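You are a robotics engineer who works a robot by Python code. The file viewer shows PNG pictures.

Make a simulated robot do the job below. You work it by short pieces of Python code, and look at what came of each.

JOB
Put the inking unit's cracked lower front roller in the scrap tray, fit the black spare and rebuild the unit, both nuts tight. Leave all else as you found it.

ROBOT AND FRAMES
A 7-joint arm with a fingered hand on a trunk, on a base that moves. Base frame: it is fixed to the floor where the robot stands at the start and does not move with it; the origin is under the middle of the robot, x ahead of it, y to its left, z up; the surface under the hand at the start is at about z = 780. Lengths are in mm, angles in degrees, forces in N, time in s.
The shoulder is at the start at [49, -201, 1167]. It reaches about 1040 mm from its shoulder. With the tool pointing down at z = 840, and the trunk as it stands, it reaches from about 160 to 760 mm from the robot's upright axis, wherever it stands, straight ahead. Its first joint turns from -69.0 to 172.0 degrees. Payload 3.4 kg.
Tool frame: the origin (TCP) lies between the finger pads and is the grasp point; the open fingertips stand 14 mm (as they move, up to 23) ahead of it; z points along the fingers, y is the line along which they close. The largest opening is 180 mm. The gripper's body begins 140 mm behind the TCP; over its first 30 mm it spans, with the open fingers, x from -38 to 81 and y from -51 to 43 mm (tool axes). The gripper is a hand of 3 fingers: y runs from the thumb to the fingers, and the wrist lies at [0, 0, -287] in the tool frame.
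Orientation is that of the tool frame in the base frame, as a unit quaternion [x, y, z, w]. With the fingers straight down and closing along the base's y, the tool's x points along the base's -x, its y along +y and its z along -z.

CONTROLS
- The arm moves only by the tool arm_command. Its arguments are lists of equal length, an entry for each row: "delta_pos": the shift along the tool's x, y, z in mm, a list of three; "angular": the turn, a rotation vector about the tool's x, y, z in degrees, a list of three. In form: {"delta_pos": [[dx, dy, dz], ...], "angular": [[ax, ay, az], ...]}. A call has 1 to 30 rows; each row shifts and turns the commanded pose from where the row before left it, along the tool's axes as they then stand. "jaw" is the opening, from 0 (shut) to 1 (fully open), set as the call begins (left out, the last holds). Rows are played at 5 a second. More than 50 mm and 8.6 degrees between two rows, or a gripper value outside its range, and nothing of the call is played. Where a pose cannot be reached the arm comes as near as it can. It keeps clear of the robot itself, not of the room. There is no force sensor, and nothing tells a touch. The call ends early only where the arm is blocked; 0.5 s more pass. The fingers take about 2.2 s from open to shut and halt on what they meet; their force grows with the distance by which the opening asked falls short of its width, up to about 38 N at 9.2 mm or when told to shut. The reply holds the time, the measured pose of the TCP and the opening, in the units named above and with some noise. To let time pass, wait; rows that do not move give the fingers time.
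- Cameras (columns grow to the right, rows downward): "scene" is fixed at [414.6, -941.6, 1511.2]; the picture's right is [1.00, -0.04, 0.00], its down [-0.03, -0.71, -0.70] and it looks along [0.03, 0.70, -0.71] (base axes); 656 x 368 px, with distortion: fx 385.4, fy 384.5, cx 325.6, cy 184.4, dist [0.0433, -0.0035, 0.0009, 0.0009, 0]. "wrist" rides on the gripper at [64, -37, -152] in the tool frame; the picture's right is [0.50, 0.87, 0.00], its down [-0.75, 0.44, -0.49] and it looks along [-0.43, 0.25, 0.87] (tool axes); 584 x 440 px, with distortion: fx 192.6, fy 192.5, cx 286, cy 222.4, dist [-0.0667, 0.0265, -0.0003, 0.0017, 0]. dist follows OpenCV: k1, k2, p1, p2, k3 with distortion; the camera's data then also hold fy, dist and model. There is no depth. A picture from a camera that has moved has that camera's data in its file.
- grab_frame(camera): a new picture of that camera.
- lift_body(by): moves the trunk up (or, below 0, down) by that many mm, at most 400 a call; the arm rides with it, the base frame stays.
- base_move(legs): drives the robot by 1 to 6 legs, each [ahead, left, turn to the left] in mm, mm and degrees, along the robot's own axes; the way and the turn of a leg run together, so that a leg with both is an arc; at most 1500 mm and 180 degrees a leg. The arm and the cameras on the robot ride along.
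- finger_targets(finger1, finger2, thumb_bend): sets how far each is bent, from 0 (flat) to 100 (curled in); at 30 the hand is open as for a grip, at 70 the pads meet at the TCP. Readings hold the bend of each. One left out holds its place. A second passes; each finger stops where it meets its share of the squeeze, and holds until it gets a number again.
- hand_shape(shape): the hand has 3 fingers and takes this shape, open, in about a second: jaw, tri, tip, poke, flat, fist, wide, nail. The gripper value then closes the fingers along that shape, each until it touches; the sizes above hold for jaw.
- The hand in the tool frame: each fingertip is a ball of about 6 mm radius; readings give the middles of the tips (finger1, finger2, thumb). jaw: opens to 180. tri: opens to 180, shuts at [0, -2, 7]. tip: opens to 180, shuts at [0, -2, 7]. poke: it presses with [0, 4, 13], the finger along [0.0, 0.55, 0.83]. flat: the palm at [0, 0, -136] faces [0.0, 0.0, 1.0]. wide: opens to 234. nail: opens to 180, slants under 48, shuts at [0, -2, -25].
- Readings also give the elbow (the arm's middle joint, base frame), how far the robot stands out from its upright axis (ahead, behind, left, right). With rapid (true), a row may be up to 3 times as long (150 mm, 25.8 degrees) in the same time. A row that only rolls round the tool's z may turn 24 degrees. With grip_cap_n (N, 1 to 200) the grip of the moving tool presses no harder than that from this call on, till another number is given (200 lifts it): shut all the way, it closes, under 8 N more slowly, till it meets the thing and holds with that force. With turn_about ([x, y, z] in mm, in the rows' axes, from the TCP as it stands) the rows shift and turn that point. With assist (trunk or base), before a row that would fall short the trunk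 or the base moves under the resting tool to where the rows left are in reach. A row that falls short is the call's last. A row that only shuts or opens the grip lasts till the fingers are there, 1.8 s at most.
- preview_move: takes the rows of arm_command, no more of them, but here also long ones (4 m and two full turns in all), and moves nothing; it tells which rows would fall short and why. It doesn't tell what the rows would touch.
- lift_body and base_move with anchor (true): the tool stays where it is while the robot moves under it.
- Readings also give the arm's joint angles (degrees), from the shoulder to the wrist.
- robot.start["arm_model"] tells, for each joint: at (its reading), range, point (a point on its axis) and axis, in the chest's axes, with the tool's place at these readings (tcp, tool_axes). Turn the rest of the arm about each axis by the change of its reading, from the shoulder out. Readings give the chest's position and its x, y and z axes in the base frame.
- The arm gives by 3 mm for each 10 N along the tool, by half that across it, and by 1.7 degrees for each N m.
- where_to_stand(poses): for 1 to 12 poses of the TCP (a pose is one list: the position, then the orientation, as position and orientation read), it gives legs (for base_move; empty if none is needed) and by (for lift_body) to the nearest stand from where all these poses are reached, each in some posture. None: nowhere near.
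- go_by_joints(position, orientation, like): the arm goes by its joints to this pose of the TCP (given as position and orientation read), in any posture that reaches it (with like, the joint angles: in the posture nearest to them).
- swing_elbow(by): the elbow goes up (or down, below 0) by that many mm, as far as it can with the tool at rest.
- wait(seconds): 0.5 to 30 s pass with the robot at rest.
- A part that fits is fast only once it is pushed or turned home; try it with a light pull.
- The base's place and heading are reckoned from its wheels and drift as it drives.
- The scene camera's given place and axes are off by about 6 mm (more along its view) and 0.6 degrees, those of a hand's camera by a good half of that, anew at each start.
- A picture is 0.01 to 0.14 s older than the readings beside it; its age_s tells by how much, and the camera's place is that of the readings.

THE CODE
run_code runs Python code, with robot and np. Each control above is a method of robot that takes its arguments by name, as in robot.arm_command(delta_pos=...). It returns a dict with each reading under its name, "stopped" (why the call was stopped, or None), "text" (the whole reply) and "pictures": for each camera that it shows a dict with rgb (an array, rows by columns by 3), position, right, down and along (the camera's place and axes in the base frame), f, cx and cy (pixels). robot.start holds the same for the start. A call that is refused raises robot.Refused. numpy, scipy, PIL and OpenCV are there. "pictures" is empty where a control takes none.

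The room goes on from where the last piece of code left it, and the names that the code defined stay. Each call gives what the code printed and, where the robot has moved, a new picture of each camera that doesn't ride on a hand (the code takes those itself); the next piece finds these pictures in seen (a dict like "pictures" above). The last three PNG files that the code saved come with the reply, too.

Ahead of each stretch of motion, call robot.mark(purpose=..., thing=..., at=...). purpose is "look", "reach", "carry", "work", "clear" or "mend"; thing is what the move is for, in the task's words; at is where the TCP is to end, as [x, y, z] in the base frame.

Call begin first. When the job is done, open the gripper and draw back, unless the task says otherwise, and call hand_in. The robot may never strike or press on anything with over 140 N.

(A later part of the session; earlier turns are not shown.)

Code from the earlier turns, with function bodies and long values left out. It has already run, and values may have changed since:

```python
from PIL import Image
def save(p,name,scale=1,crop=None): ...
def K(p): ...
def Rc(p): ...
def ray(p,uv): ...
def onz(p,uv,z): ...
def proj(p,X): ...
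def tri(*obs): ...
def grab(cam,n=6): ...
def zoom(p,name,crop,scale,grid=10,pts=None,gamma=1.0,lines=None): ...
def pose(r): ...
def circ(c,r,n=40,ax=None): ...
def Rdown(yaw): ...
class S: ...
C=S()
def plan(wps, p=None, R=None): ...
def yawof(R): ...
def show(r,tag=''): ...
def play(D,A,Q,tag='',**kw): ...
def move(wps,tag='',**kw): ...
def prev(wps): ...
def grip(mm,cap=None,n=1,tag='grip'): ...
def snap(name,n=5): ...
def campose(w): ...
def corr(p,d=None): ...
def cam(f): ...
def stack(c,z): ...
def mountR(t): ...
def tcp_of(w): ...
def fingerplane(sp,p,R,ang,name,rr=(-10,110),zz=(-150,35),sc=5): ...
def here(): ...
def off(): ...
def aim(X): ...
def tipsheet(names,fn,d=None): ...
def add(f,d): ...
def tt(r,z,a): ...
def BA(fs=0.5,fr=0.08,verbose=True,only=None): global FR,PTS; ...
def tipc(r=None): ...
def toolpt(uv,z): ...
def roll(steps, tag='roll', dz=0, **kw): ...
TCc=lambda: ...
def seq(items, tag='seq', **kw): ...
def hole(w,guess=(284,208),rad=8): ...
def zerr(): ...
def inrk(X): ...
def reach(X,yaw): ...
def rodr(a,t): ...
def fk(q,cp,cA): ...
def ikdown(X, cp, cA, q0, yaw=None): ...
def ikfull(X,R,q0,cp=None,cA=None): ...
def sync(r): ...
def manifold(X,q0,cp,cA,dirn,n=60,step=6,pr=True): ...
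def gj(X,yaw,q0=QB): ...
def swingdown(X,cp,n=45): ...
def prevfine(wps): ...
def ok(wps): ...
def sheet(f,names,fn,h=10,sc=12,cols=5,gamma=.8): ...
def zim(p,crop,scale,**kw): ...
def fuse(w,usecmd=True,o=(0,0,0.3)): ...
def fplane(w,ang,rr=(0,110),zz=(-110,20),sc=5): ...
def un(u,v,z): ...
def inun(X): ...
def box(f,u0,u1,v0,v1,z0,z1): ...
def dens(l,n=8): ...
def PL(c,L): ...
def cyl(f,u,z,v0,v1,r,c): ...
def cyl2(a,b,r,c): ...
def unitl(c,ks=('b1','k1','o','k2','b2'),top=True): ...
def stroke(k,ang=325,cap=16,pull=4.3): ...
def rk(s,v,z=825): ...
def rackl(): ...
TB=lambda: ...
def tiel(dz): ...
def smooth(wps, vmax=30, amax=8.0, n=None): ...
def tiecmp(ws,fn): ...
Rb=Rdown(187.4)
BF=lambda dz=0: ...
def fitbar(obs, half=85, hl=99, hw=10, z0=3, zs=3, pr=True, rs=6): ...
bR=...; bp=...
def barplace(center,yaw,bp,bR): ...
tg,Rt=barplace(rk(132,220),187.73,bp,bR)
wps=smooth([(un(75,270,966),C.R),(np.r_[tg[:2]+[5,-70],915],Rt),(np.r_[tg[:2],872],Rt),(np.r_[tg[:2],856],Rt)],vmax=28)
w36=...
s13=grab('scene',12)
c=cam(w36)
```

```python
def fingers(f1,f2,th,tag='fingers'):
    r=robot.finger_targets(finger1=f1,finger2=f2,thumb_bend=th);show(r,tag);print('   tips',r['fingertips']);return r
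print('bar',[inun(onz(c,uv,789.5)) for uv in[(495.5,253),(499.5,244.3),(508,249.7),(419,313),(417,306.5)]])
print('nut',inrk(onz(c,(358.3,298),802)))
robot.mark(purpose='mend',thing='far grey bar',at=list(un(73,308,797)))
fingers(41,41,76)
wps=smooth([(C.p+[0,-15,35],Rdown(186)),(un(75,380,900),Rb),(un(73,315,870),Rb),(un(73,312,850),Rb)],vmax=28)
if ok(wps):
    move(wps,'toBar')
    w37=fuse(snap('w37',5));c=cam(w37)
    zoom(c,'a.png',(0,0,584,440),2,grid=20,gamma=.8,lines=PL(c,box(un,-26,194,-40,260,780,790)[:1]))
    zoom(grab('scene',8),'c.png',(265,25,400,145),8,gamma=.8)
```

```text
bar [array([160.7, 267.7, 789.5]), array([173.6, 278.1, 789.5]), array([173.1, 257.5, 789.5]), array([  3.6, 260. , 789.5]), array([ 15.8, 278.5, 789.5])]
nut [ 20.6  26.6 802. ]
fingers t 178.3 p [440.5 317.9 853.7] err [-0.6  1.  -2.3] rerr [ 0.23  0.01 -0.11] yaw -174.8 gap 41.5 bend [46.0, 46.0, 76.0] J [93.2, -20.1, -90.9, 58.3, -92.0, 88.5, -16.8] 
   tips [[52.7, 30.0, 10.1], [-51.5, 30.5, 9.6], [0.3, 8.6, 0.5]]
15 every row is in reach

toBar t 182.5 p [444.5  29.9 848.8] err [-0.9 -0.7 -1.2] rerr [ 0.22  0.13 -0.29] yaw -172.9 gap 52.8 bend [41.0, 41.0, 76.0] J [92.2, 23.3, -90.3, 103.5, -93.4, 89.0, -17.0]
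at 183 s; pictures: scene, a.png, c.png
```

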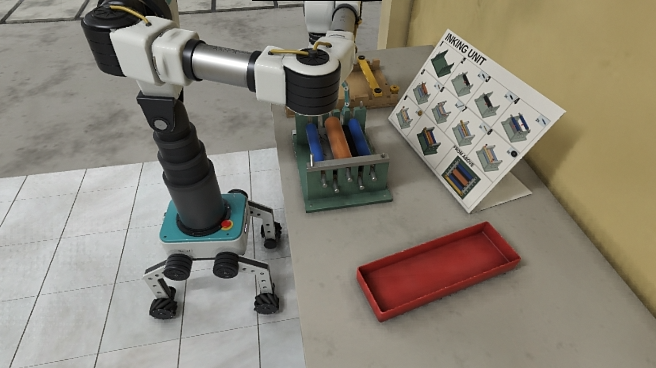

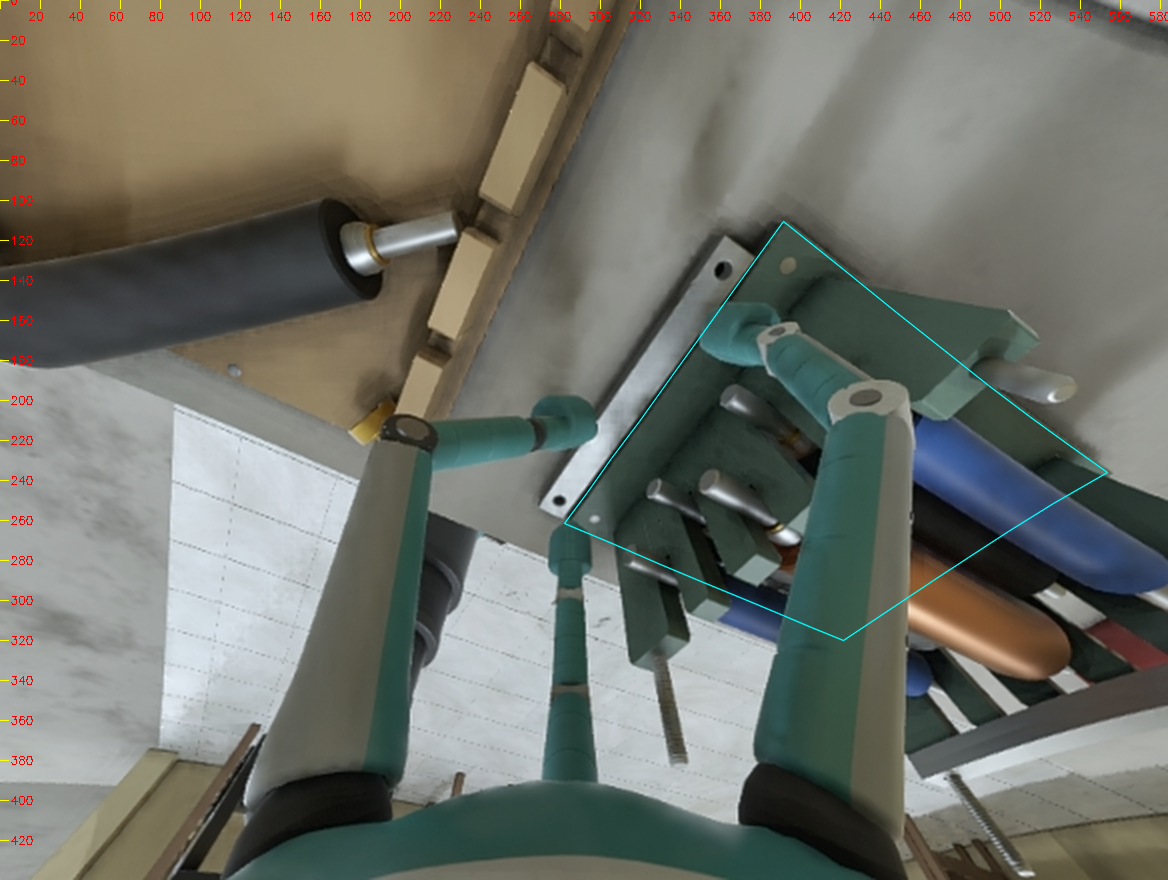

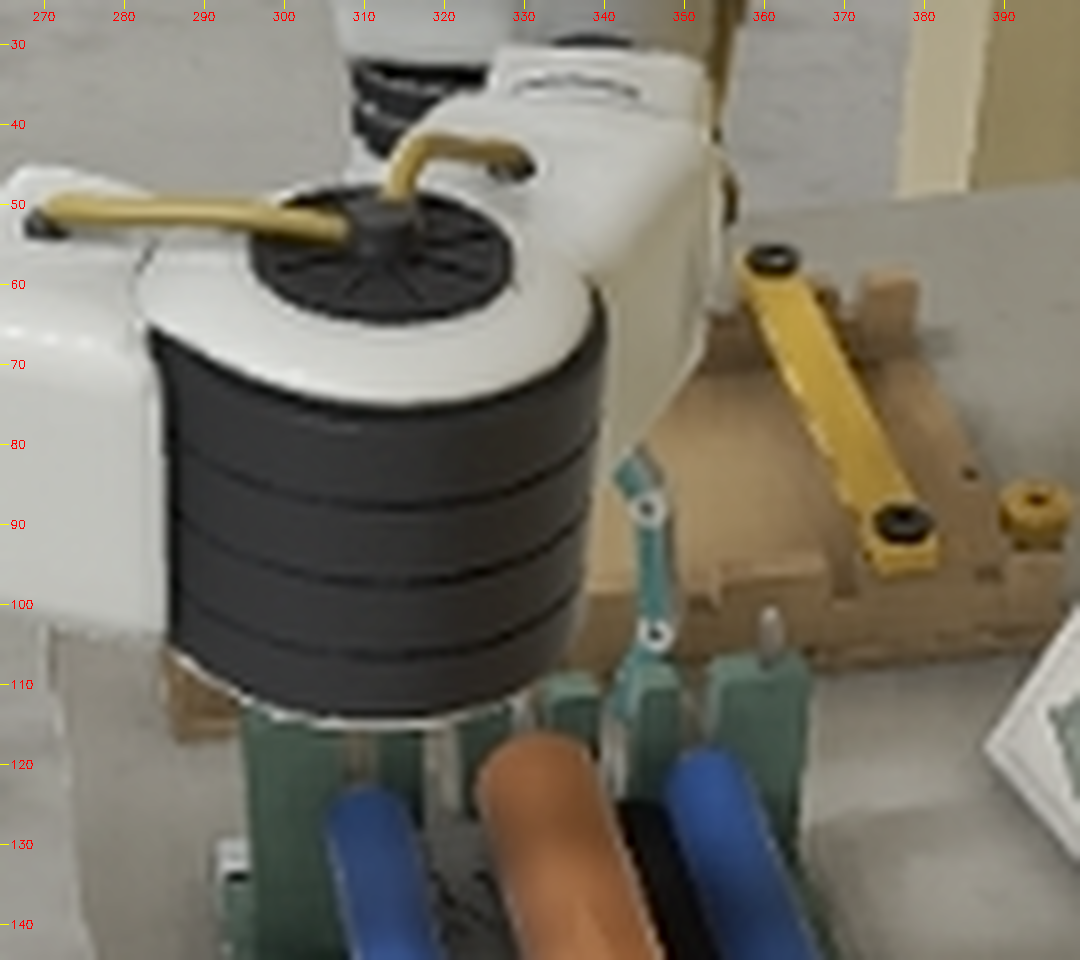

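```python
print(C.last['fingertips'])
Image.fromarray(np.hstack([zim(w37,(345,105,400,160),10,gamma=.9,grid=5),zim(w37,(262,225,307,270),12,gamma=1.0,grid=5)[:540,:540].repeat(1,0)[np.linspace(0,539,550).astype(int)]])).save('a.png')
```

```text
[[61.3, 36.3, 6.2], [-61.8, 35.7, 7.1], [0.3, 8.6, 0.5]]
at 183 s; pictures: a.png
```

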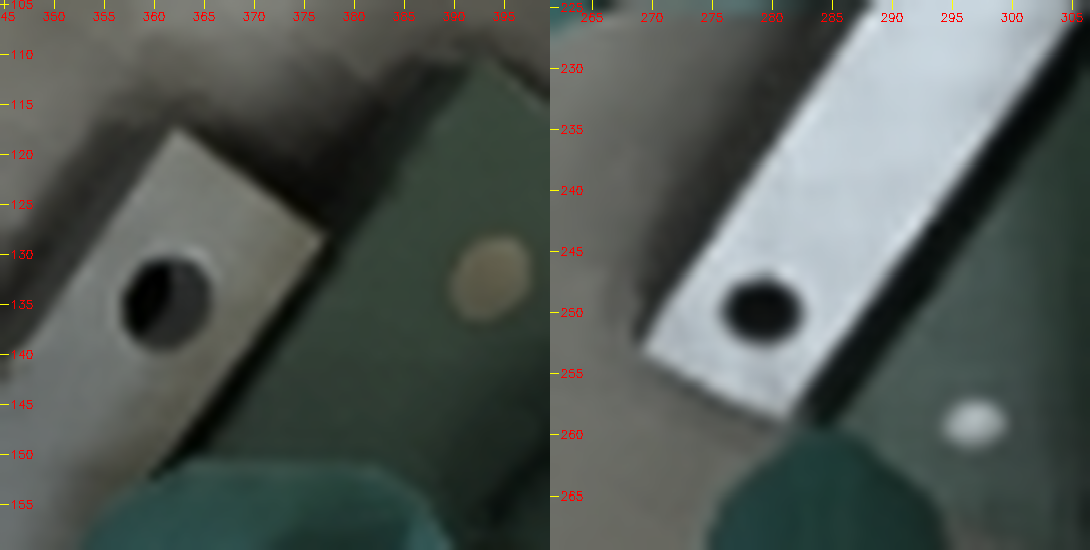

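```python
for z in(789,791): print(z,[inun(onz(c,uv,z)).tolist() for uv in[(361.2,135),(279.2,249.8),(362.3,117.2),(377.3,128.2),(269,253.2),(281,259)]])
print('plate',[inun(onz(c,uv,790)).tolist() for uv in[(393,110.3),(285,259),(364,150)]])
print('hole tri',tri((c,(361.2,135)),(cam(w36),(495.5,253))))
```

```text
789 [[161.3, 270.5, 789.0], [-10.7, 273.0, 789.0], [174.7, 280.3, 789.0], [174.8, 260.4, 789.0], [-23.2, 282.6, 789.0], [-24.1, 262.7, 789.0]]
791 [[161.1, 271.2, 791.0], [-9.3, 273.7, 791.0], [174.4, 280.9, 791.0], [174.4, 261.2, 791.0], [-21.7, 283.2, 791.0], [-22.6, 263.5, 791.0]]
plate [[194.7, 258.4, 790.0], [-20.5, 258.1, 790.0], [151.1, 258.6, 790.0]]
hole tri (array([537.81744612,   1.81693468, 791.86836257]), [0.1, 0.1])
at 183 s; pictures: none, as the robot has not moved
```

```python
move([(un(76.5,309,815),C.R,12),(un(76.5,309,806),C.R,4)],'press');print(zerr(),C.last['fingertips'],inun(here()[0]))
move([(un(76.5,309,800),C.R,3)],'press');print(zerr(),C.last['fingertips'],inun(here()[0]))
w38=fuse(snap('w38',3),False)
zoom(w38,'a.png',(230,60,450,310),4,grid=20,gamma=.8)
```

```text
press t 184.3 p [449.1  28.8 805.3] err [-0.2  0.7 -0.7] rerr [ 0.12 -0.11 -0.18] yaw -172.8 gap 53.0 bend [41.0, 41.0, 76.0] J [88.8, 23.3, -92.6, 102.0, -97.3, 86.1, -18.0] 
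-0.22165017766428718 [[61.3, 36.3, 6.2], [-61.8, 35.7, 7.1], [0.3, 8.6, 0.5]] [ 76.4 310.7 806.3]
press t 185.3 p [449.3  29.3 806.3] err [0.  1.2 6.3] rerr [-0.24  0.21 -0.06] yaw -172.7 gap 53.9 bend [41.0, 41.0, 76.0] J [89.7, 22.8, -93.6, 101.4, -96.5, 85.7, -18.3] 
6.184805883623881 [[62.9, 36.1, 6.4], [-61.8, 35.7, 7.1], [0.3, 8.6, 0.5]] [ 78.2 310.9 806.1]
at 185 s; pictures: scene, a.png
```

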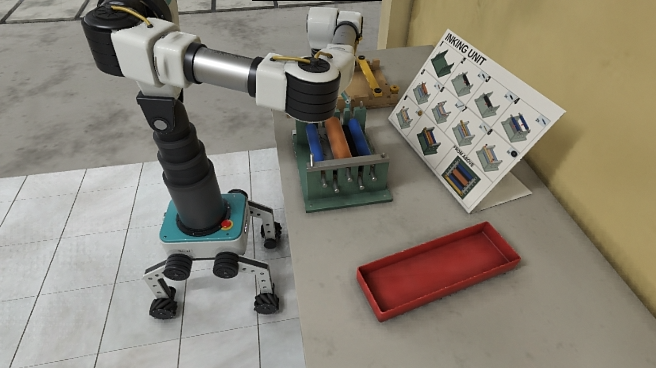

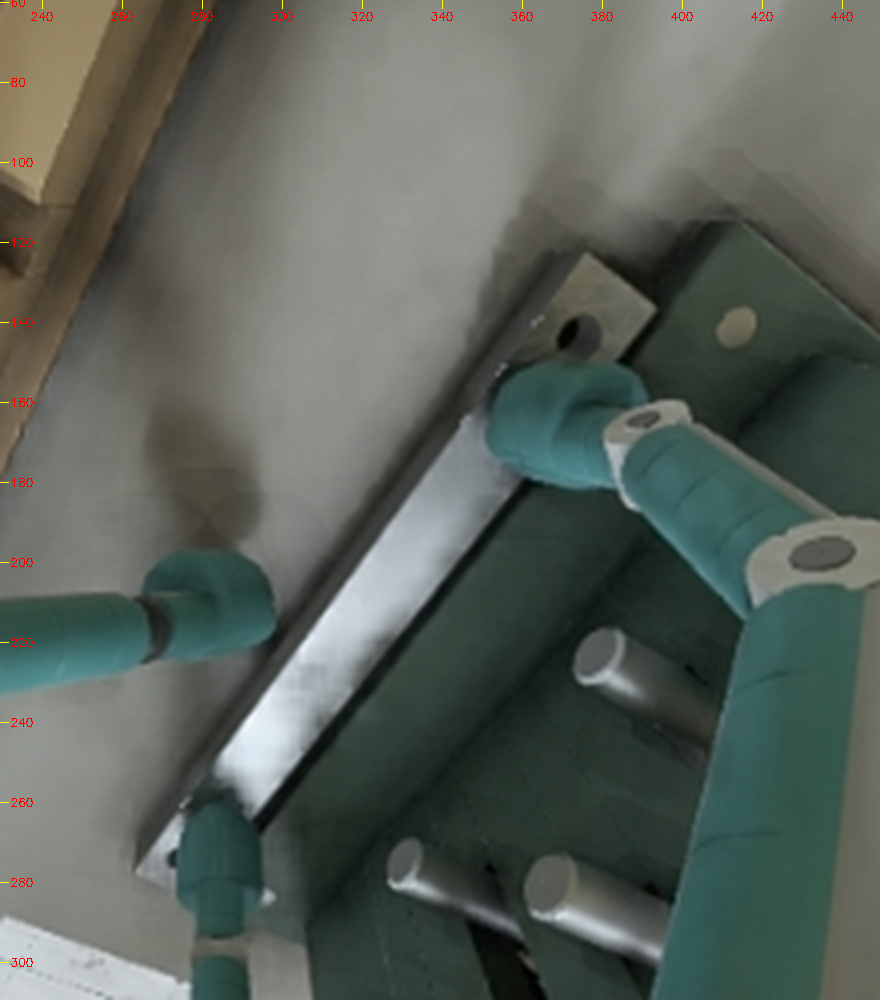

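```python
move([(un(76.5,311,801.5),C.R,3),(un(76.5,338,801.5),C.R,4)],'drag');print(zerr(),C.last['fingertips'],inun(here()[0]))
w39=fuse(snap('w39',3),False)
zoom(w39,'a.png',(210,60,450,310),4,grid=20,gamma=.8)
Image.fromarray(np.hstack([fplane(w38,270,rr=(-30,80),zz=(-100,40)),fplane(w38,30,rr=(30,110),zz=(-100,40))])).save('b.png')
```

```text
drag t 187.5 p [445.1  58.1 798.8] err [-0.4  1.3 -2.7] rerr [-0.03  0.46 -0.06] yaw -172.7 gap 53.0 bend [41.0, 39.0, 76.0] J [89.0, 18.6, -93.6, 99.0, -96.9, 85.6, -16.6] 
-2.3911051524281675 [[62.7, 35.7, 8.3], [-63.9, 41.6, 6.8], [0.3, 8.6, 0.5]] [ 77.  339.4 799.4]
at 188 s; pictures: scene, a.png, b.png
```

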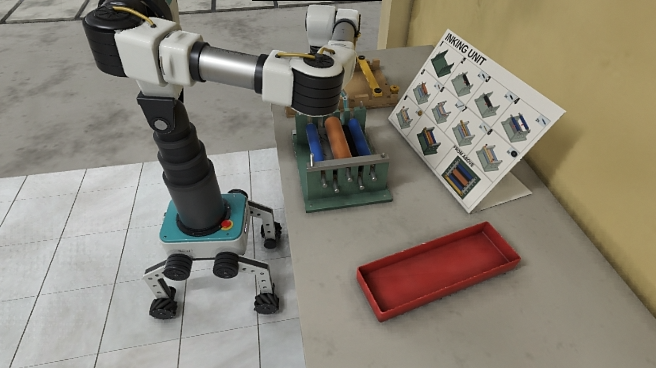

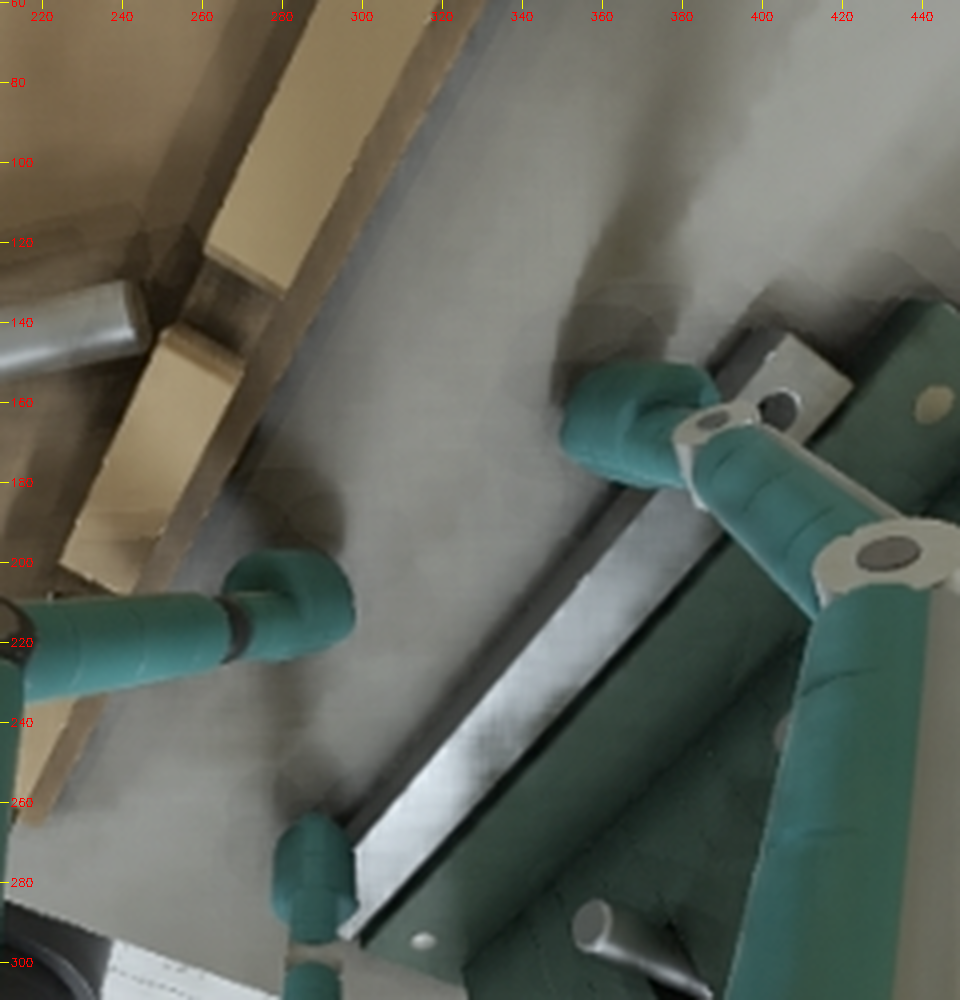

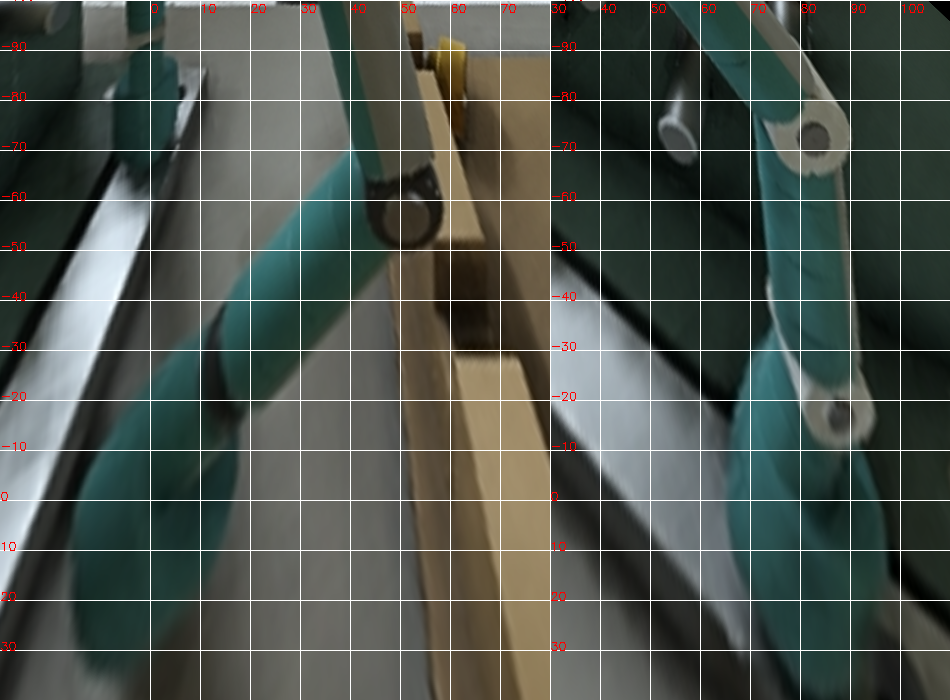

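```python
def tcp_for(tip,target,R):
    return np.array(target,float)-R.apply(tip)*[1,1,0]
Rp=Rdown(172.4);f1=[62.3,36,0]
a=tcp_for(f1,un(192,276.5,818),Rp);print(inun(a))
move(smooth([(C.p+[0,0,17],C.R),(a,Rp)],vmax=22,amax=5)+[(np.r_[a[:2],799],Rp,6)],'toEnd')
print(zerr(),inun(here()[0]),inun(np.array(C.last['position'])),C.last['fingertips'])
w40=fuse(snap('w40',3));zoom(w40,'a.png',(210,60,450,330),4,grid=20,gamma=.8)
```

```text
[141.1 327.4 818. ]
toEnd t 190.3 p [510.   56.1 797.4] err [-1.   1.5 -1.6] rerr [0.14 0.34 0.26] yaw 172.7 gap 53.0 bend [41.0, 39.0, 76.0] J [88.6, 17.7, -92.3, 87.9, -96.4, 85.5, -12.0] 
-1.4547598976969311 [140.8 329.1 797.7] [140.3 329.  797.4] [[62.7, 35.7, 8.3], [-63.9, 41.6, 6.8], [0.3, 8.6, 0.5]]
at 190 s; pictures: scene, a.png
```

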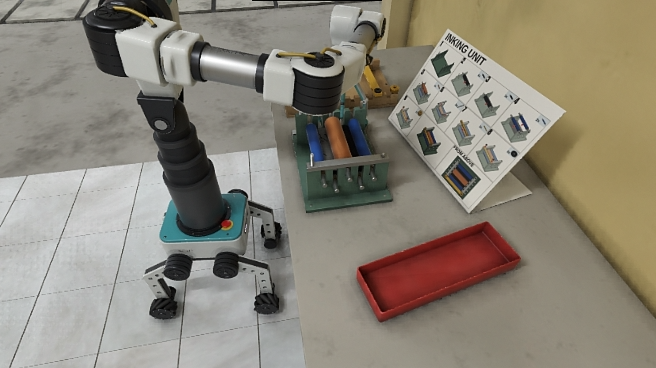

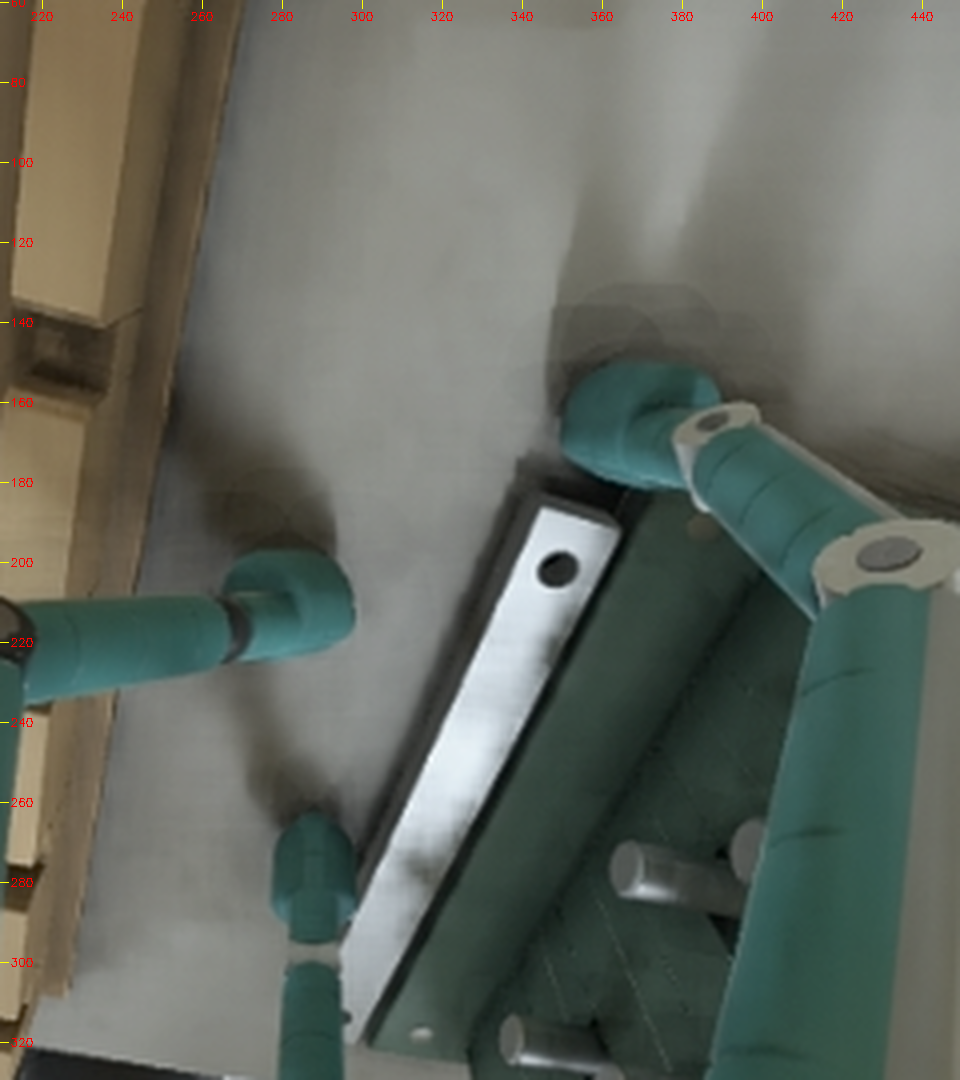

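```python
move([(un(138,325,798.8),C.R,4),(un(89,325,798.8),C.R,6)],'push')
print(zerr(),inun(here()[0]),inun(np.array(C.last['position'])),C.last['fingertips'])
w41=fuse(snap('w41',3),False);zoom(w41,'a.png',(210,100,450,370),4,grid=20,gamma=.8)
s14=grab('scene',8);zoom(s14,'c.png',(265,110,315,160),16,gamma=.8)
```

```text
push t 192.9 p [458.9  45.7 797.6] err [-0.7  0.1 -1.2] rerr [0.14 0.34 0.38] yaw 172.8 gap 53.5 bend [41.0, 39.0, 76.0] J [88.3, 20.4, -92.8, 98.3, -97.5, 85.8, -4.4] 
-1.1743428686509105 [ 87.3 325.6 797.7] [ 88.3 325.2 797.6] [[59.2, 41.8, 6.4], [-63.9, 41.6, 6.8], [0.3, 8.6, 0.5]]
at 193 s; pictures: scene, a.png, c.png
```

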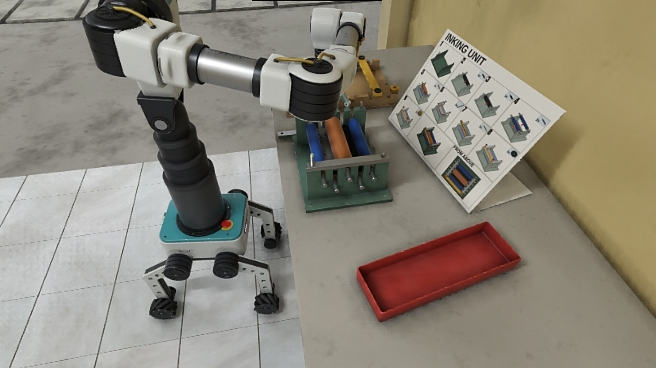

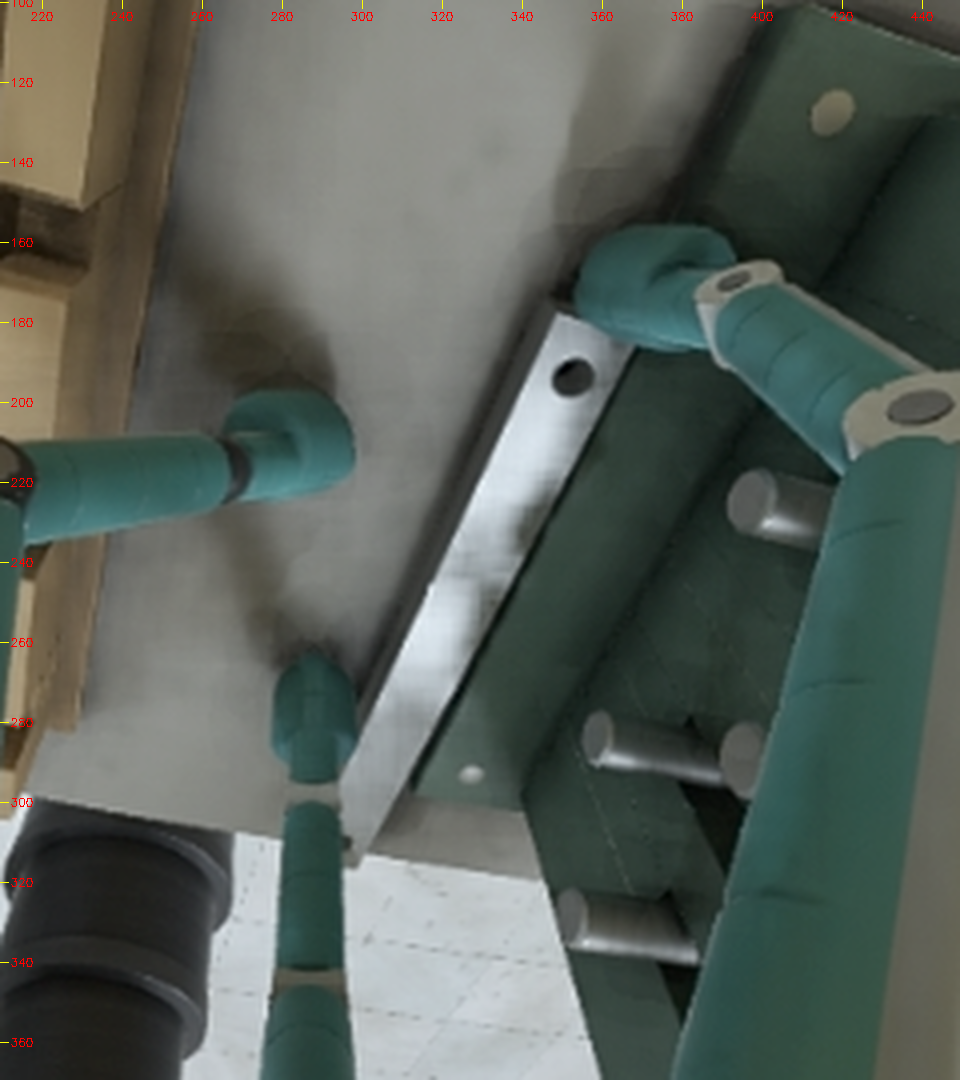

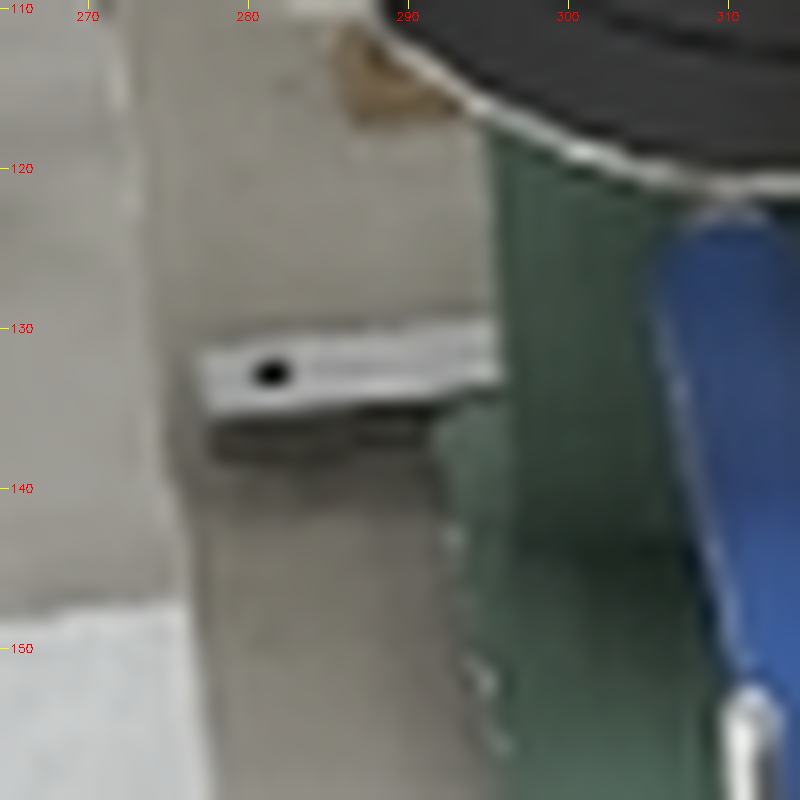

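```python
c=cam(w41);print(inun(onz(c,(352.7,193.8),791)),inun(onz(cam(s14),(281.5,132.8),791)),'edge',inun(onz(cam(s14),(275,137),781)),inun(onz(c,(265,308),781)),inun(onz(c,(345,319),781)),'rack corner',inun(onz(c,(229,282),787.5)))
Rp=Rdown(155);f1=[59.2,41.8,0]
a=tcp_for(f1,un(-47,244,820),Rp);b=tcp_for(f1,un(-40,322,798.5),Rp);print(inun(a),inun(b))
wps=smooth([(un(86,328,822),C.R),(un(-20,335,826),Rdown(162)),(a,Rp)],vmax=26,amax=5)+[(np.r_[a[:2],798.5],Rp,7)]
if ok(wps+[(b,Rp,30)]):
    move(wps,'toFront');print(zerr(),inun(here()[0]),inun(np.array(C.last['position'])),C.last['fingertips'])
    w42=fuse(snap('w42',3));zoom(w42,'a.png',(200,40,480,300),4,grid=20,gamma=.8)
    zoom(grab('scene',8),'c.png',(230,90,330,170),10,gamma=.8)
```

```text
[116.2 269.7 791. ] [-53.5 276.3 791. ] edge [-74.4 272.3 781. ] [-74.5 310.  781. ] [-69.9 190.5 781. ] rack corner [-28.4 363.8 787.5]
[-74.6 311.  820. ] [-67.6 389.  798.5]
18 every row is in reach

toFront t 196.6 p [296.5  11.2 796.9] err [-2.7  0.6 -1.6] rerr [-0.05 -0.22  0.29] yaw 155.3 gap 53.0 bend [41.0, 39.0, 76.0] J [85.8, 23.2, -95.1, 125.9, -102.6, 88.4, 38.3] 
-1.3253881948983235 [-76.2 312.  797.4] [-77.2 311.9 796.9] [[61.5, 35.6, 8.3], [-63.9, 41.6, 6.8], [0.3, 8.6, 0.5]]
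at 197 s; pictures: scene, a.png, c.png
```

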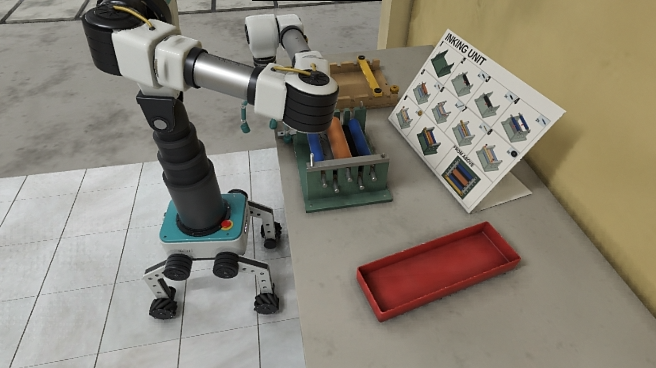

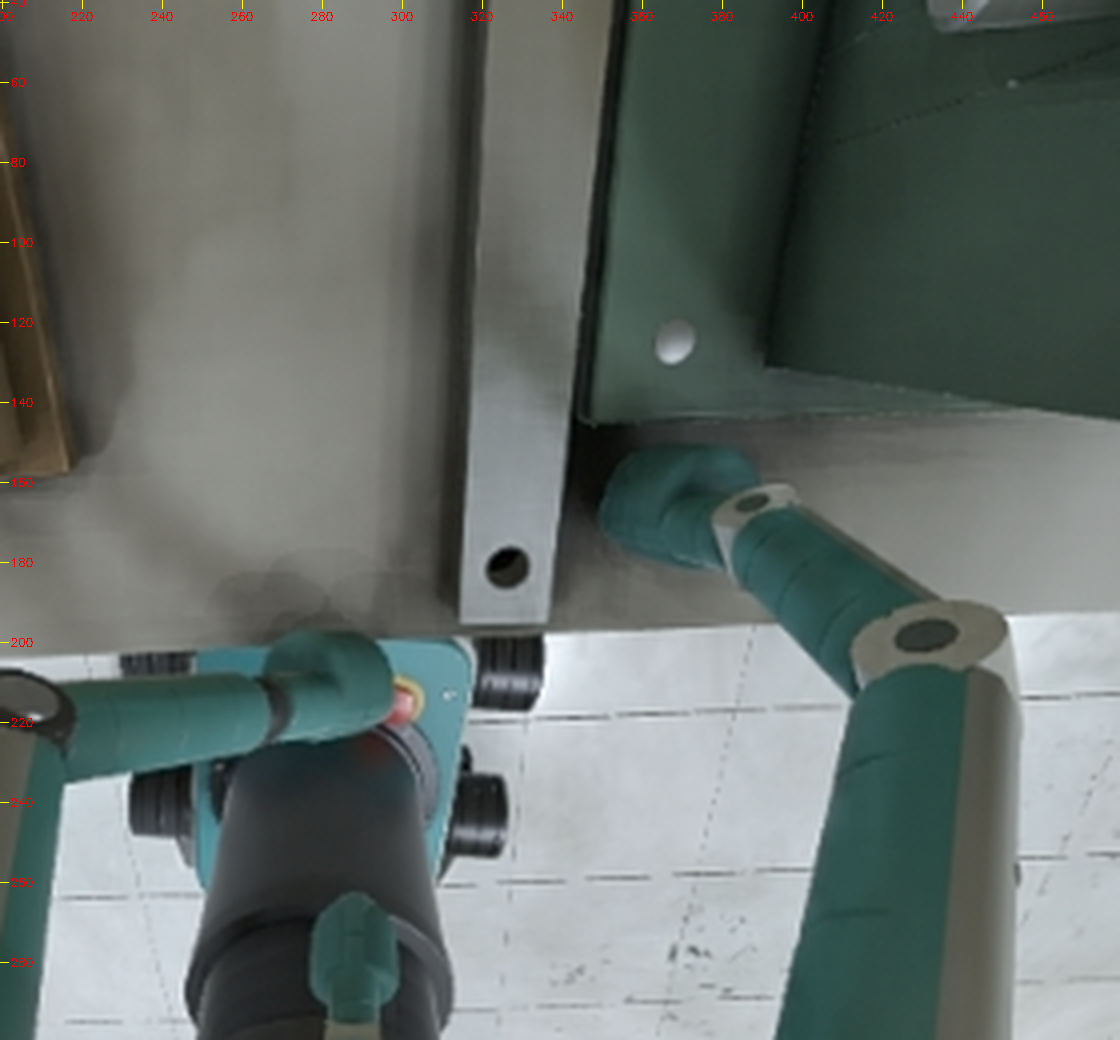

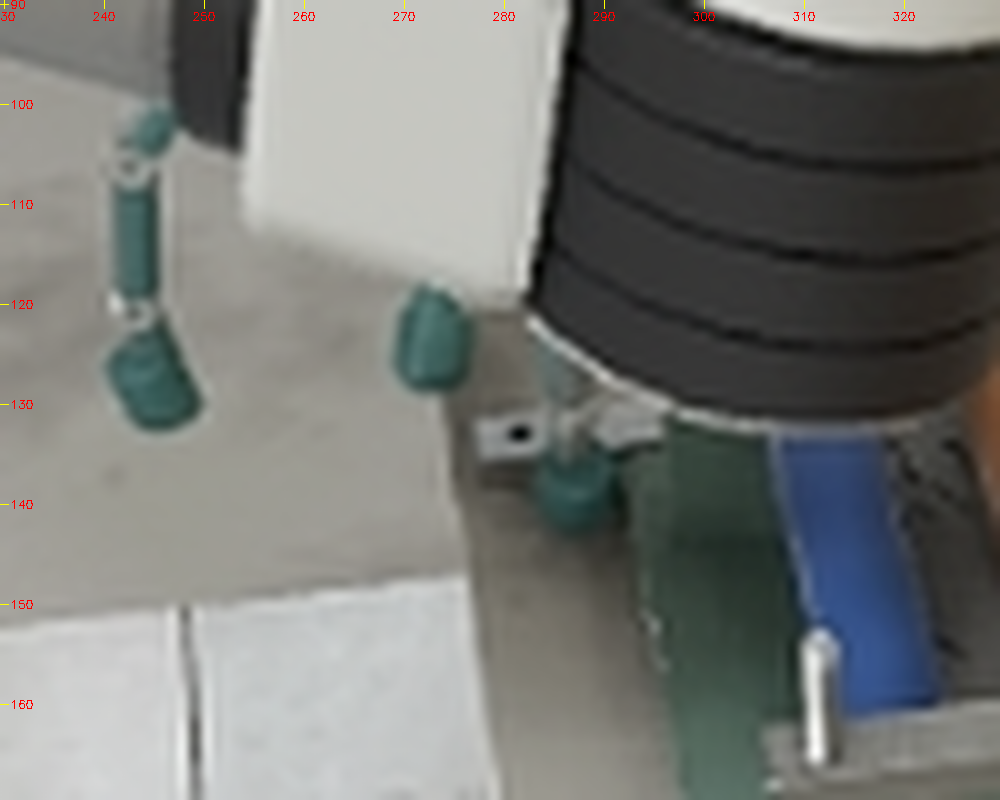

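```python
move([(un(-75.5,335,798.5),C.R,5),(un(-71,384,798.5),C.R,6)],'push')
print(zerr(),inun(here()[0]),inun(np.array(C.last['position'])),C.last['fingertips'])
w43=fuse(snap('w43',3),False);zoom(w43,'a.png',(200,0,520,260),3.5,grid=20,gamma=.8)
```

```text
push t 199.9 p [292.7  85.2 796.3] err [-0.6  1.7 -2.2] rerr [-0.16 -0.2   0.18] yaw 155.2 gap 57.3 bend [39.0, 39.0, 76.0] J [84.8, 10.8, -94.0, 117.4, -102.3, 89.9, 42.0] 
-1.615394107041766 [-72.4 385.4 797.5] [-71.4 385.8 796.3] [[66.2, 35.9, 4.9], [-63.9, 41.6, 6.8], [0.3, 8.6, 0.5]]
at 200 s; pictures: scene, a.png
```

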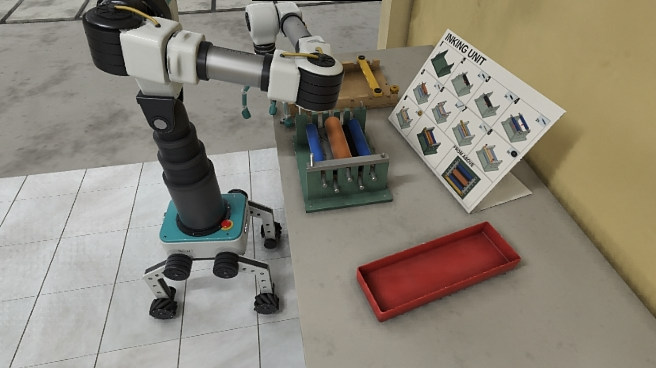

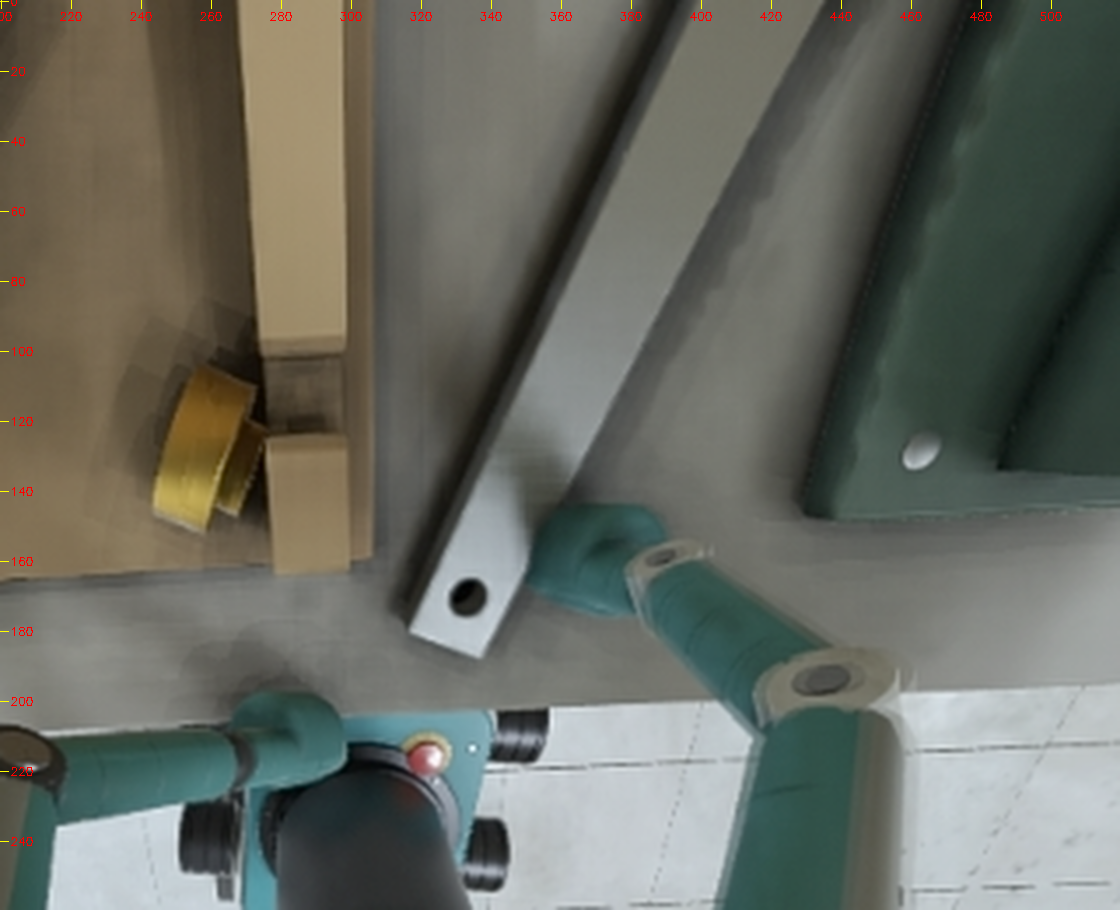

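```python
c=cam(w43);print('bar hole',inun(onz(c,(333.5,170),791)),inun(onz(c,(399,0),791)),inun(onz(c,(434,0),791)))
zoom(w43,'b.png',(225,85,305,175),10,grid=10,gamma=.8)
robot.mark(purpose='reach',thing='near grey bar',at=list(un(85,-7,904)))
move([(un(-70,380,835),C.R,14)],'up')
fingers(55,55,61)
Rn=Rdown(7.4)
wps=smooth([(un(-55,335,950),Rdown(125)),(un(10,180,990),Rdown(65)),(un(80,10,965),Rdown(12)),(un(85,-2,935),Rn)],vmax=32)
if ok(wps):
    move(wps,'toBarN')
    w44=fuse(snap('w44',4));c=cam(w44);print(C.last['fingertips'])
    zoom(c,'a.png',(0,0,584,440),2,grid=20,lines=PL(c,box(un,-13,183,-10,10,893.5,903.5)))
    zoom(grab('scene',8),'c.png',(260,80,420,220),7,gamma=.8)
```

```text
bar hole [-39.7 342.7 791. ] [ 59.5 311.7 791. ] [ 57.9 291.5 791. ]
up t 201.4 p [294.5  80.5 832.5] err [-0.3  0.9 -2.5] rerr [-0.05 -0.22  0.29] yaw 155.3 gap 52.8 bend [41.0, 39.0, 76.0] J [88.3, 11.4, -91.2, 118.9, -97.7, 91.4, 42.4] 
fingers t 202.8 p [294.4  80.5 832.4] err [-0.4  0.9 -2.6] rerr [-0.02 -0.11  0.29] yaw 155.3 gap 43.3 bend [55.0, 55.0, 62.0] J [88.3, 11.4, -91.2, 118.8, -97.7, 91.4, 42.4] 
   tips [[35.2, 19.5, 7.5], [-33.8, 20.1, 6.8], [0.1, -26.1, 7.4]]
23 every row is in reach

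toBarN t 207.9 p [ 500.7 -277.4  932.9] err [ 3.   1.8 -2.1] rerr [-0.01  0.11  0.05] yaw 7.5 gap 43.7 bend [55.0, 55.0, 61.0] J [95.1, 62.5, -81.6, 103.5, -88.5, 98.2, 123.6] 
[[35.2, 19.5, 7.5], [-33.8, 20.1, 6.8], [0.5, -26.5, 8.0]]
at 208 s; pictures: scene, b.png, a.png, c.png
```

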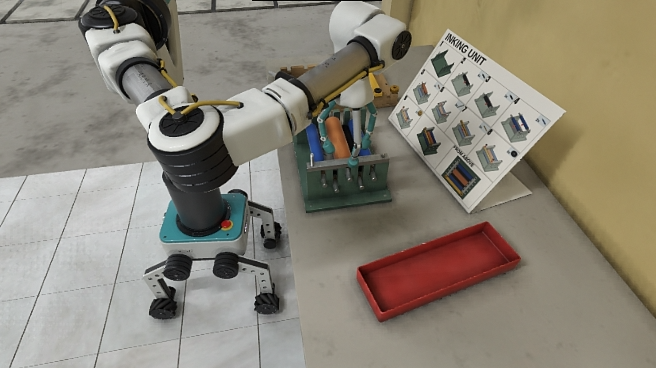

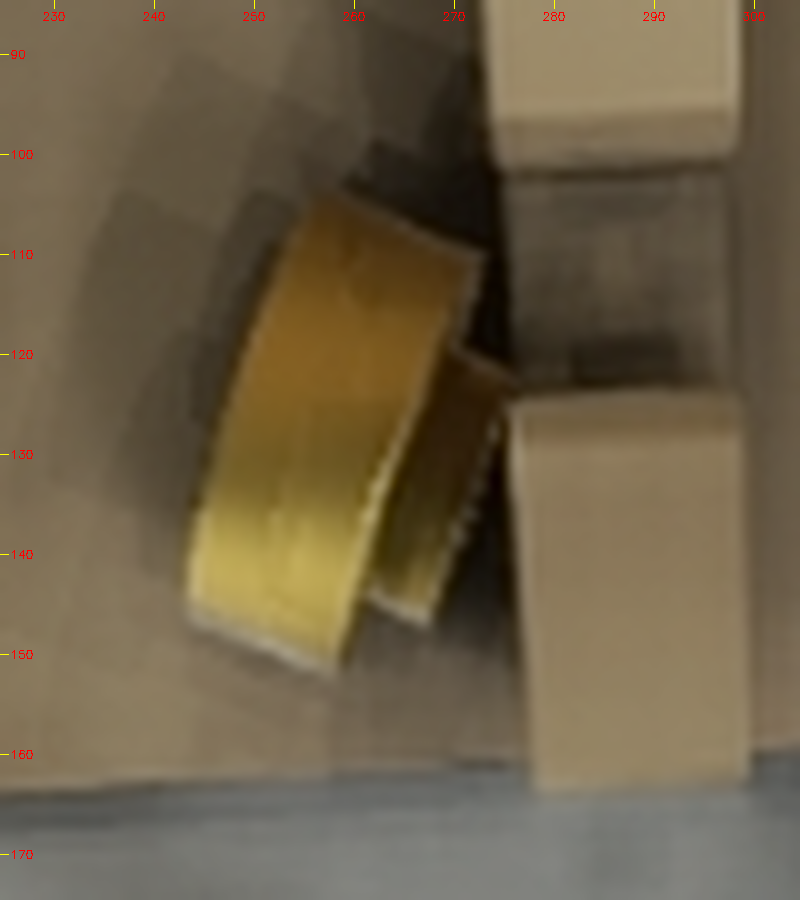

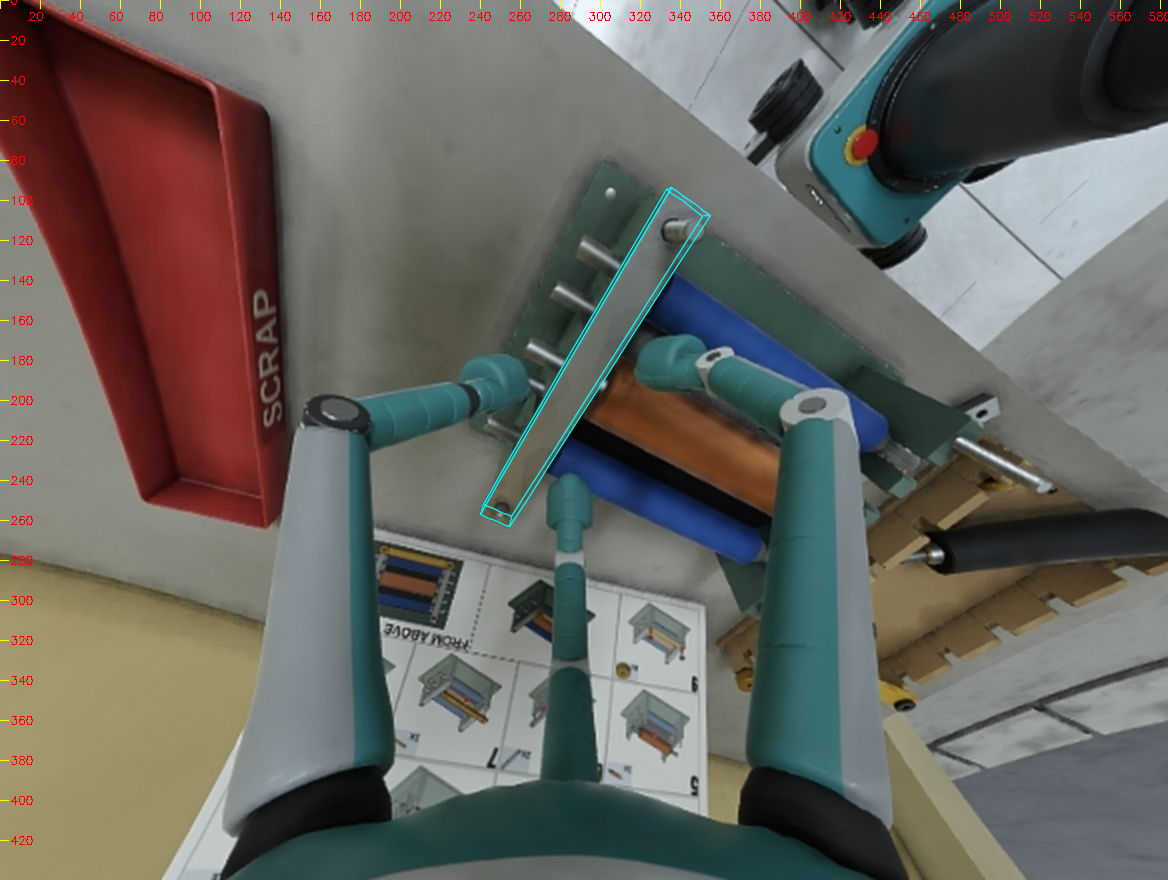

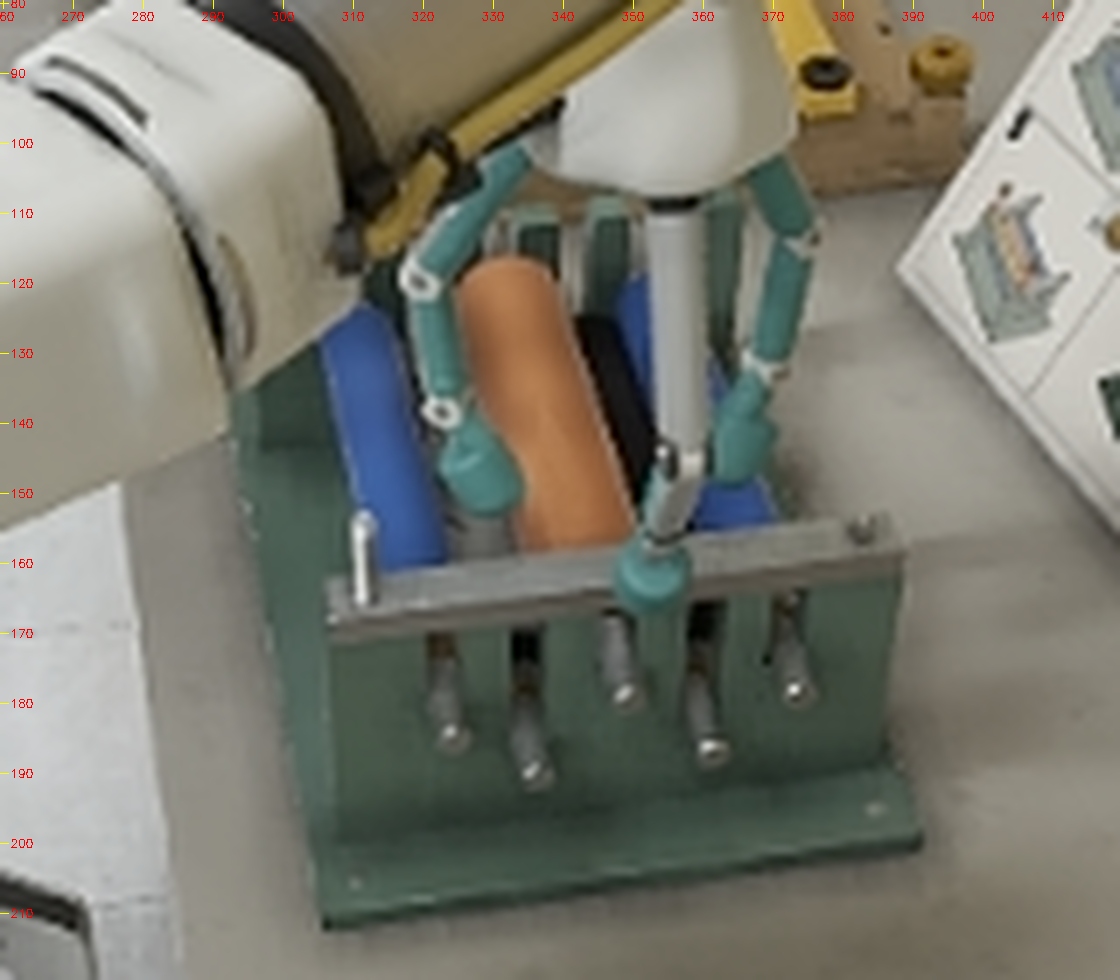

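```python
def meas(): return (here()[0]+np.array(C.last['position']))/2
def resync(w=1.0):
    d=meas()-C.p;C.p=C.p+w*d;print('resync',d.round(1))
resync()
move([(un(85,-2,915),C.R,10),(un(85,-2,903.8),C.R,5)],'down');print(inun(meas()),C.last['fingertips'])
w45=fuse(snap('w45',3))
move([(un(85,-7.3,903.8),C.R,2)],'side');print(inun(meas()),C.last['fingertips'])
w46=fuse(snap('w46',3),False)
BN=lambda dz=0:box(un,-13,183,-10,10,893.5+dz,903.5+dz)
Image.fromarray(np.hstack([zim(cam(w),(215,60,385,300),3,lines=PL(cam(w),BN()),gamma=.8,grid=20) for w in(w45,w46)])).save('a.png')
```

```text
resync [ 2.6  1.5 -1.6]
down t 209.5 p [ 494.  -279.7  902. ] err [-3.7 -0.5 -1.8] rerr [ 0.   -0.    0.05] yaw 7.5 gap 43.7 bend [55.0, 55.0, 61.0] J [92.3, 63.7, -82.4, 104.8, -90.4, 95.1, 123.7] 
[ 82.   -1.5 902.4] [[35.2, 19.5, 7.5], [-33.8, 20.1, 6.8], [0.5, -26.5, 8.0]]
side t 210.7 p [ 495.1 -283.8  902.4] err [-3.3  0.7 -1.4] rerr [0.11 0.12 0.05] yaw 7.5 gap 44.2 bend [55.0, 55.0, 61.0] J [92.2, 64.1, -82.3, 104.5, -90.4, 95.2, 122.9] 
[ 82.1  -5.7 903. ] [[34.9, 20.6, 7.3], [-35.4, 21.9, 8.0], [0.5, -26.5, 8.0]]
at 211 s; pictures: scene, a.png
```

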